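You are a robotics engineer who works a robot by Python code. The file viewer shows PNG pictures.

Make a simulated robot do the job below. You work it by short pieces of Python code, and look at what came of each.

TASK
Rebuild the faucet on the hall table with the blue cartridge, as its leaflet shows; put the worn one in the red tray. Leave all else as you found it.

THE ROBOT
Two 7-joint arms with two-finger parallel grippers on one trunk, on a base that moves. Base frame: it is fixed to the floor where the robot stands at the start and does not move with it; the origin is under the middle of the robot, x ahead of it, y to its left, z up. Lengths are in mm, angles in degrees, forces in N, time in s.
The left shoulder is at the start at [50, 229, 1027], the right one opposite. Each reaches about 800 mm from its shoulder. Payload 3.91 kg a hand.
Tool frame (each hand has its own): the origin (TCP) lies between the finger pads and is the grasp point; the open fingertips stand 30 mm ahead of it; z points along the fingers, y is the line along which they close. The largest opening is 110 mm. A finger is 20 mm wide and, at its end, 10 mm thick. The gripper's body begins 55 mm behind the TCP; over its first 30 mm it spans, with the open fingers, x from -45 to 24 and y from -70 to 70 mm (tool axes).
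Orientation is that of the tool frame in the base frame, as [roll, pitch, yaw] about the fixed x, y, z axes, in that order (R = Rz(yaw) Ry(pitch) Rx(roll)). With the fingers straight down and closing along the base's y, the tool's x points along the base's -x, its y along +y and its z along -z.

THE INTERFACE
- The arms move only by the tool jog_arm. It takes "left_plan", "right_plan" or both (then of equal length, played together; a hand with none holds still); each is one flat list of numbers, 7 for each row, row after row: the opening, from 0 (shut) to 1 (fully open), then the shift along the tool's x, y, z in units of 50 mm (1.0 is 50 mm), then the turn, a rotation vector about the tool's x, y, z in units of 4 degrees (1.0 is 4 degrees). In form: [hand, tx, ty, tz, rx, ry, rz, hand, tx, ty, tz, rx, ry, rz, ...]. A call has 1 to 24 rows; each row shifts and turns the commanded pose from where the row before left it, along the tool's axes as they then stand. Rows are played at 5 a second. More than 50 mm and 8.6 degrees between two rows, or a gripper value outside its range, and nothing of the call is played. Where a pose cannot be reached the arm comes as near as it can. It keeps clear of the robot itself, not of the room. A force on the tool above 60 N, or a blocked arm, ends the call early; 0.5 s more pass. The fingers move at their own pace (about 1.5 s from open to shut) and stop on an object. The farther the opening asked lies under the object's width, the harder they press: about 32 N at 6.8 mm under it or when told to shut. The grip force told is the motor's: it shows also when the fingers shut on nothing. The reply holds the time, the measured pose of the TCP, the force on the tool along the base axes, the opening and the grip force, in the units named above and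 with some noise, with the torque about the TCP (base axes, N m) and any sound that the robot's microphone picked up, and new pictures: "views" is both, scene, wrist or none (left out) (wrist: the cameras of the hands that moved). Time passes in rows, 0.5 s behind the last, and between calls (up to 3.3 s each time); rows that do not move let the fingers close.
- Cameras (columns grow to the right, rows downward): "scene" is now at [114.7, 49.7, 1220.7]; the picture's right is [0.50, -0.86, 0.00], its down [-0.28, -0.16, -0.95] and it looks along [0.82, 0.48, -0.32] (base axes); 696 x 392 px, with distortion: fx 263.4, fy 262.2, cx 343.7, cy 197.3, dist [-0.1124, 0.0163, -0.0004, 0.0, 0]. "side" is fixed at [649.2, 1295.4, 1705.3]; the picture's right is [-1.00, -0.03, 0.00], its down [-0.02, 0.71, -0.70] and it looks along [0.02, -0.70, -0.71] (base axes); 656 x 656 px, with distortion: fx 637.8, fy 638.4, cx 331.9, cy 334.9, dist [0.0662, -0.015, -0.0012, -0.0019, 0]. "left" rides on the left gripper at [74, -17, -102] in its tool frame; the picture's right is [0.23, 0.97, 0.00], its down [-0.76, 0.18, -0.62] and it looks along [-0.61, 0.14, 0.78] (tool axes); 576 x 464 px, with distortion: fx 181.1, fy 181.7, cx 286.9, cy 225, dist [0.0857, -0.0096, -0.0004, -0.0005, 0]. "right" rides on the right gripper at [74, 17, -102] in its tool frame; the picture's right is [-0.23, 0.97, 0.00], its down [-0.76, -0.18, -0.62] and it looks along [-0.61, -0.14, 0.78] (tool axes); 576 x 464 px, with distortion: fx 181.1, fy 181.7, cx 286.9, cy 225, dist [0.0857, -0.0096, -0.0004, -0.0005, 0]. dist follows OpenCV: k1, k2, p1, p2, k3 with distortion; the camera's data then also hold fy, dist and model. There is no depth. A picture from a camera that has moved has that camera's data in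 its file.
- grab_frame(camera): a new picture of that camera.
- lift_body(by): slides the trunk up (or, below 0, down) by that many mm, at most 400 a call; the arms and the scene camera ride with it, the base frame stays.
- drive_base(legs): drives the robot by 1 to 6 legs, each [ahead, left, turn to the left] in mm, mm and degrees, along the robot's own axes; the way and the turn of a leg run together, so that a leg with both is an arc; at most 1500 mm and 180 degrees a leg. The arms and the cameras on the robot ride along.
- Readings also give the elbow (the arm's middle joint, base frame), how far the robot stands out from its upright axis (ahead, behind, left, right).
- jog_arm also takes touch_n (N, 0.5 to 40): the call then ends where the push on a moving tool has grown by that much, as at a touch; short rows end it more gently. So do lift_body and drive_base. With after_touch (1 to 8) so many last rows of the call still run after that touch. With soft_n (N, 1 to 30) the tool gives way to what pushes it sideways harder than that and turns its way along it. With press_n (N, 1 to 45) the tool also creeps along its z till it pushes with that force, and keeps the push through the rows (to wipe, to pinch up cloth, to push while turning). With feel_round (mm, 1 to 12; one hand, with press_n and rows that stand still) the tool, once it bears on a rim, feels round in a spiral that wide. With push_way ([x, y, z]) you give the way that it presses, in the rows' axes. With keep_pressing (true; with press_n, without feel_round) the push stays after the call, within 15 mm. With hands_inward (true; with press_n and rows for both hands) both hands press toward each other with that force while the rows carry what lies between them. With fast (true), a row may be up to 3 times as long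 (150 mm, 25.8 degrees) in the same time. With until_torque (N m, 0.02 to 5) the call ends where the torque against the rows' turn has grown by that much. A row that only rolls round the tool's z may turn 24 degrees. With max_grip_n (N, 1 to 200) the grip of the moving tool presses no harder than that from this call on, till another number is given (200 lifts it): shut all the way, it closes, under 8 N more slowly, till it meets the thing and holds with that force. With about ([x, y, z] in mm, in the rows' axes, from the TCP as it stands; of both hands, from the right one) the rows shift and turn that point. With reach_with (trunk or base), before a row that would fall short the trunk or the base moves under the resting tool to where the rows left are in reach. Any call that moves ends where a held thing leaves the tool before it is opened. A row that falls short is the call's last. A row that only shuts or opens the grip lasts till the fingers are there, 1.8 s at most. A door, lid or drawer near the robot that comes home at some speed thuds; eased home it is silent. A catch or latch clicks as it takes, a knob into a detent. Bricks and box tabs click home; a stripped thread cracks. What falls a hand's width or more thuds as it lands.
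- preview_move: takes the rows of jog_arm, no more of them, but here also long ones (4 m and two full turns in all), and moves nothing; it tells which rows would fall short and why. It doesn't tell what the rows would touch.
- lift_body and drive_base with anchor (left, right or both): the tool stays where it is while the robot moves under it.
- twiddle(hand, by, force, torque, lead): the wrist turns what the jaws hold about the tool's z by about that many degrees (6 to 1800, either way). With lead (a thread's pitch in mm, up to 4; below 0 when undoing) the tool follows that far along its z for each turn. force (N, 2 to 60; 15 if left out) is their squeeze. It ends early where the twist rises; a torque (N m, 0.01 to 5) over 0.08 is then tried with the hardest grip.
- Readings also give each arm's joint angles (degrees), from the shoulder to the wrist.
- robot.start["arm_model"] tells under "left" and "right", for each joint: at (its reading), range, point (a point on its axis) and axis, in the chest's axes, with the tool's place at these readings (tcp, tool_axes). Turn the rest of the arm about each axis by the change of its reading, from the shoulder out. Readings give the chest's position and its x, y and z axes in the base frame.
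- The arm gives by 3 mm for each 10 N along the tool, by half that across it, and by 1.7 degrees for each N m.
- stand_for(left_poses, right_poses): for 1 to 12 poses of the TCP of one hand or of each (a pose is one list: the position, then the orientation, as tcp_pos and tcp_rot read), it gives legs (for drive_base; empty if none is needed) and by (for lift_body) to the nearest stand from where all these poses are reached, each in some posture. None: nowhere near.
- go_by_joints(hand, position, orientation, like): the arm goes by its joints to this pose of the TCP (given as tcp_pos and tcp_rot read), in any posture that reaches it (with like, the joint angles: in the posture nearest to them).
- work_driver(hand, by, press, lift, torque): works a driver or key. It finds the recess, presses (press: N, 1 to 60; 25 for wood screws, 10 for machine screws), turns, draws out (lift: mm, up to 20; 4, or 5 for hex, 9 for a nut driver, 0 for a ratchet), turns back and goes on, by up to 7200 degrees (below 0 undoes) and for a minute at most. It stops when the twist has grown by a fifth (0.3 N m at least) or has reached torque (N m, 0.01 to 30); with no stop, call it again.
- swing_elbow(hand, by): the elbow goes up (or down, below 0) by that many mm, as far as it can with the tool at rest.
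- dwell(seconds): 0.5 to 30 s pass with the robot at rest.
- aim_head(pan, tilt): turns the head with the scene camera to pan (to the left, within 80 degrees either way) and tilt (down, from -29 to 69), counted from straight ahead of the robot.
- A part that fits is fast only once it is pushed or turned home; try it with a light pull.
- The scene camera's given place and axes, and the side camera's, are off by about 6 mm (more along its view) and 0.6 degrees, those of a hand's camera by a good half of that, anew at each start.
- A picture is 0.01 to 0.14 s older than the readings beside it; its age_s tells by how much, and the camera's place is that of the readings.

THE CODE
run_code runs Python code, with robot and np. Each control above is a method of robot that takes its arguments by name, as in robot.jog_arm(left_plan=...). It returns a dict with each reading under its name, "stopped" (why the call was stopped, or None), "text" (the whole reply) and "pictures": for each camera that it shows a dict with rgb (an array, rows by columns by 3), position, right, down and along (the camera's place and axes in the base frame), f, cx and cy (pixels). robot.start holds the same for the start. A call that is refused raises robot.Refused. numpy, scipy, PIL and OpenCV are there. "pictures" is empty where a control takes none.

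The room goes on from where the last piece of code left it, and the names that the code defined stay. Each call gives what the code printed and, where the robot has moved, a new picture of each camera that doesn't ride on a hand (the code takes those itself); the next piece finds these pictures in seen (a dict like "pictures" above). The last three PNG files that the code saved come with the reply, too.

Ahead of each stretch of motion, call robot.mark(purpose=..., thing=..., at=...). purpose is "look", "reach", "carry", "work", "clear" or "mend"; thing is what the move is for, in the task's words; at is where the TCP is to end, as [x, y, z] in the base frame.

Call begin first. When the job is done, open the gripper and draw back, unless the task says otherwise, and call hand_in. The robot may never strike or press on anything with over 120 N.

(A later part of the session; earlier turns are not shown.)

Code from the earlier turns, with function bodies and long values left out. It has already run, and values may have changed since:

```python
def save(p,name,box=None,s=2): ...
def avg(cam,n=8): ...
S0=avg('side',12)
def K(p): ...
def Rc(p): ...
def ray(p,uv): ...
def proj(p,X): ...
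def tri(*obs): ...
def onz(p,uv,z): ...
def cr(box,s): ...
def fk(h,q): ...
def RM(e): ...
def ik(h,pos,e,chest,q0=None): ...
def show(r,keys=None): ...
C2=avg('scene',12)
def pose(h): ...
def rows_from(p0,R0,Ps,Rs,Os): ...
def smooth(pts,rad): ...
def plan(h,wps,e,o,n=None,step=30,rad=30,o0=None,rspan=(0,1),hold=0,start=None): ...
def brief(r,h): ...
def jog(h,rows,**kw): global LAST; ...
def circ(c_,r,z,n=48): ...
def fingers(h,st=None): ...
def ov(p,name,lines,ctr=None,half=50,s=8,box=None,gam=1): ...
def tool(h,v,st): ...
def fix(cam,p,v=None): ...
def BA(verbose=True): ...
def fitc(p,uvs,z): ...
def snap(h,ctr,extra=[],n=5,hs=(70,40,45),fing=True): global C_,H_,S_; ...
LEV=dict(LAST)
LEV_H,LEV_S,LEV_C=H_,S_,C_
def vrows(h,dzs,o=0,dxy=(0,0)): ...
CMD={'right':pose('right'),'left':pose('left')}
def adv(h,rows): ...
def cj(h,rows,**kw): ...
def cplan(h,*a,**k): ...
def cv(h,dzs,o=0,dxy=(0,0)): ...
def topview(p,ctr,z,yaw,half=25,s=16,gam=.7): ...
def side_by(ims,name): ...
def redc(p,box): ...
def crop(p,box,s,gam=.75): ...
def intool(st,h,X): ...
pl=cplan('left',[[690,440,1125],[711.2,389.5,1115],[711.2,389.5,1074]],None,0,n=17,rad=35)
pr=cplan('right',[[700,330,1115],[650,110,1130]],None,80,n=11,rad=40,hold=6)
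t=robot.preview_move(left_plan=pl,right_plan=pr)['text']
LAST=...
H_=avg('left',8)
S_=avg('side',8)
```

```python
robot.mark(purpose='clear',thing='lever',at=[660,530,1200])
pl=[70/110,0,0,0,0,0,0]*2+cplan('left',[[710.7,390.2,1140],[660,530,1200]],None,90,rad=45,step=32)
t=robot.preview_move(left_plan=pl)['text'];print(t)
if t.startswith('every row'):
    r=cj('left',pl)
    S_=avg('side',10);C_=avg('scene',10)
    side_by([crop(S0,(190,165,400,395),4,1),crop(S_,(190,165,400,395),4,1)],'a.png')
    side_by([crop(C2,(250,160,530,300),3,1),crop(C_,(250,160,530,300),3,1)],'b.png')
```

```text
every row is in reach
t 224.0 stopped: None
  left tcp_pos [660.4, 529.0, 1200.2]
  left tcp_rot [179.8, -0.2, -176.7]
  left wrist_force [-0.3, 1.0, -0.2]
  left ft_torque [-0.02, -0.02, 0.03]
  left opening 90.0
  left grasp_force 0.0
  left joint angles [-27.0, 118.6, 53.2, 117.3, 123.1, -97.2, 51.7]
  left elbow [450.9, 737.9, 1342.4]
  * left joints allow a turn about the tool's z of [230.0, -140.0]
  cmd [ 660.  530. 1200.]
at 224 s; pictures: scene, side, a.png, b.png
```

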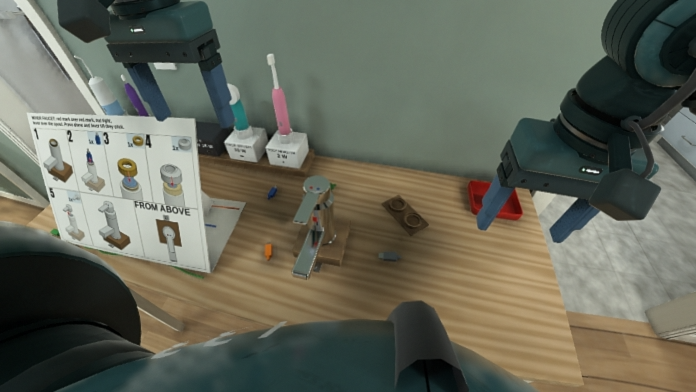

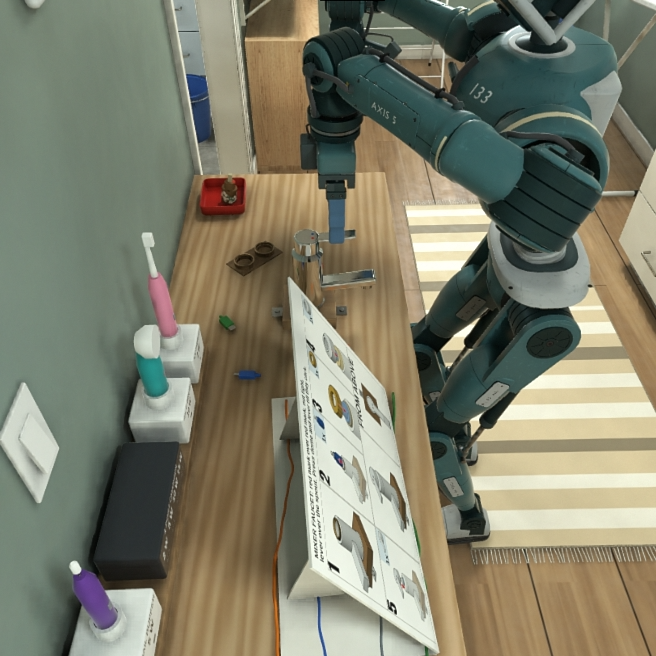

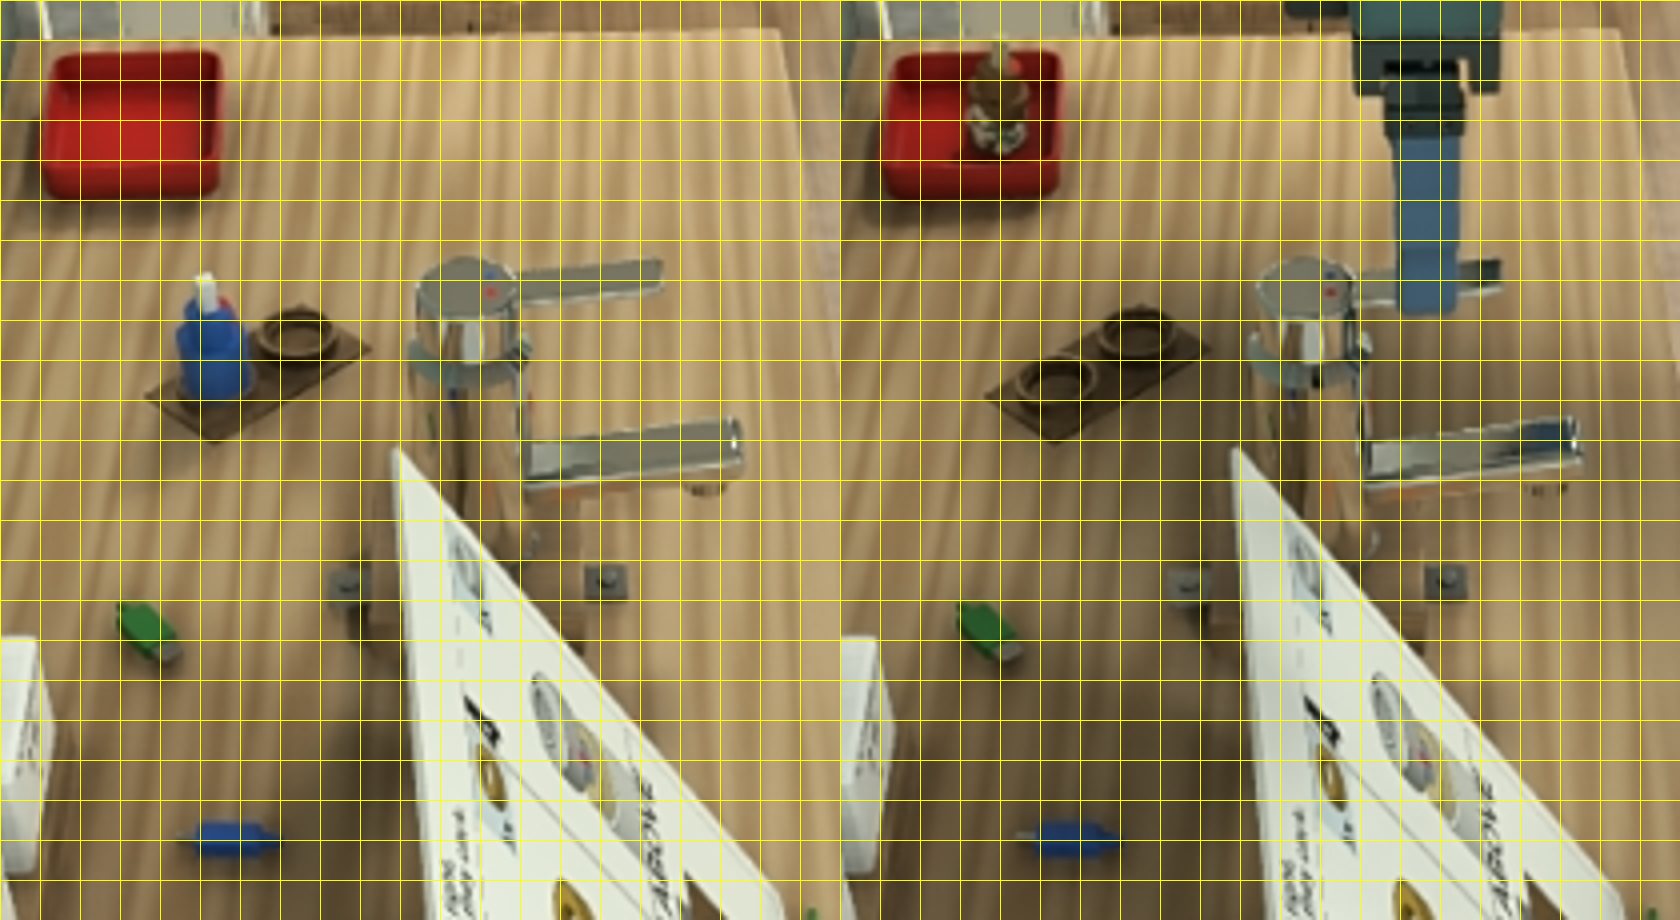

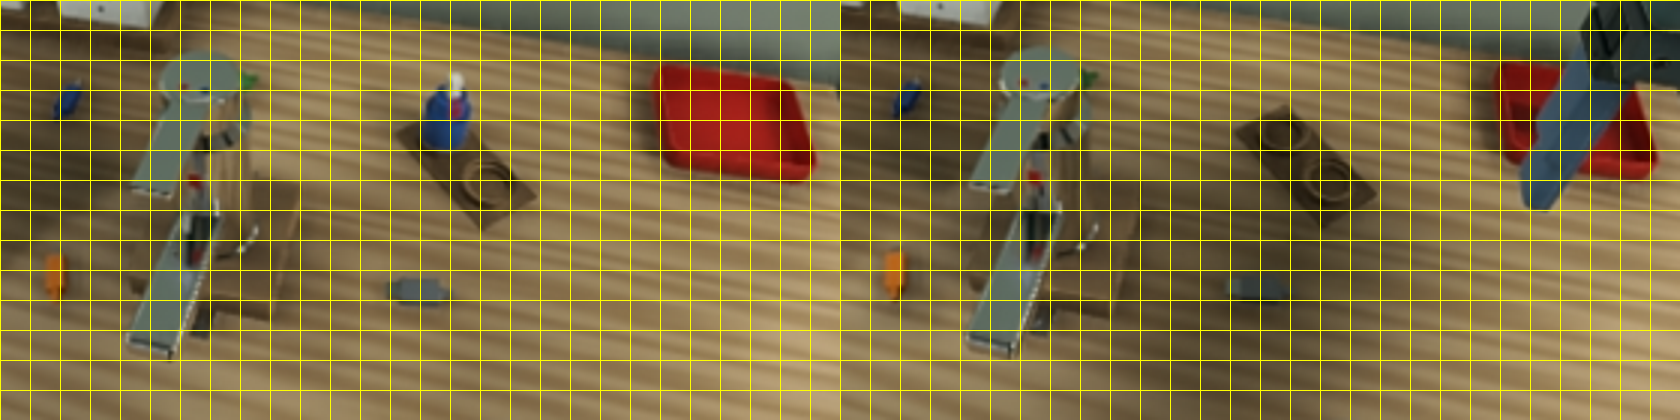

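Request:
hand_in()

```text
Handed in.
```

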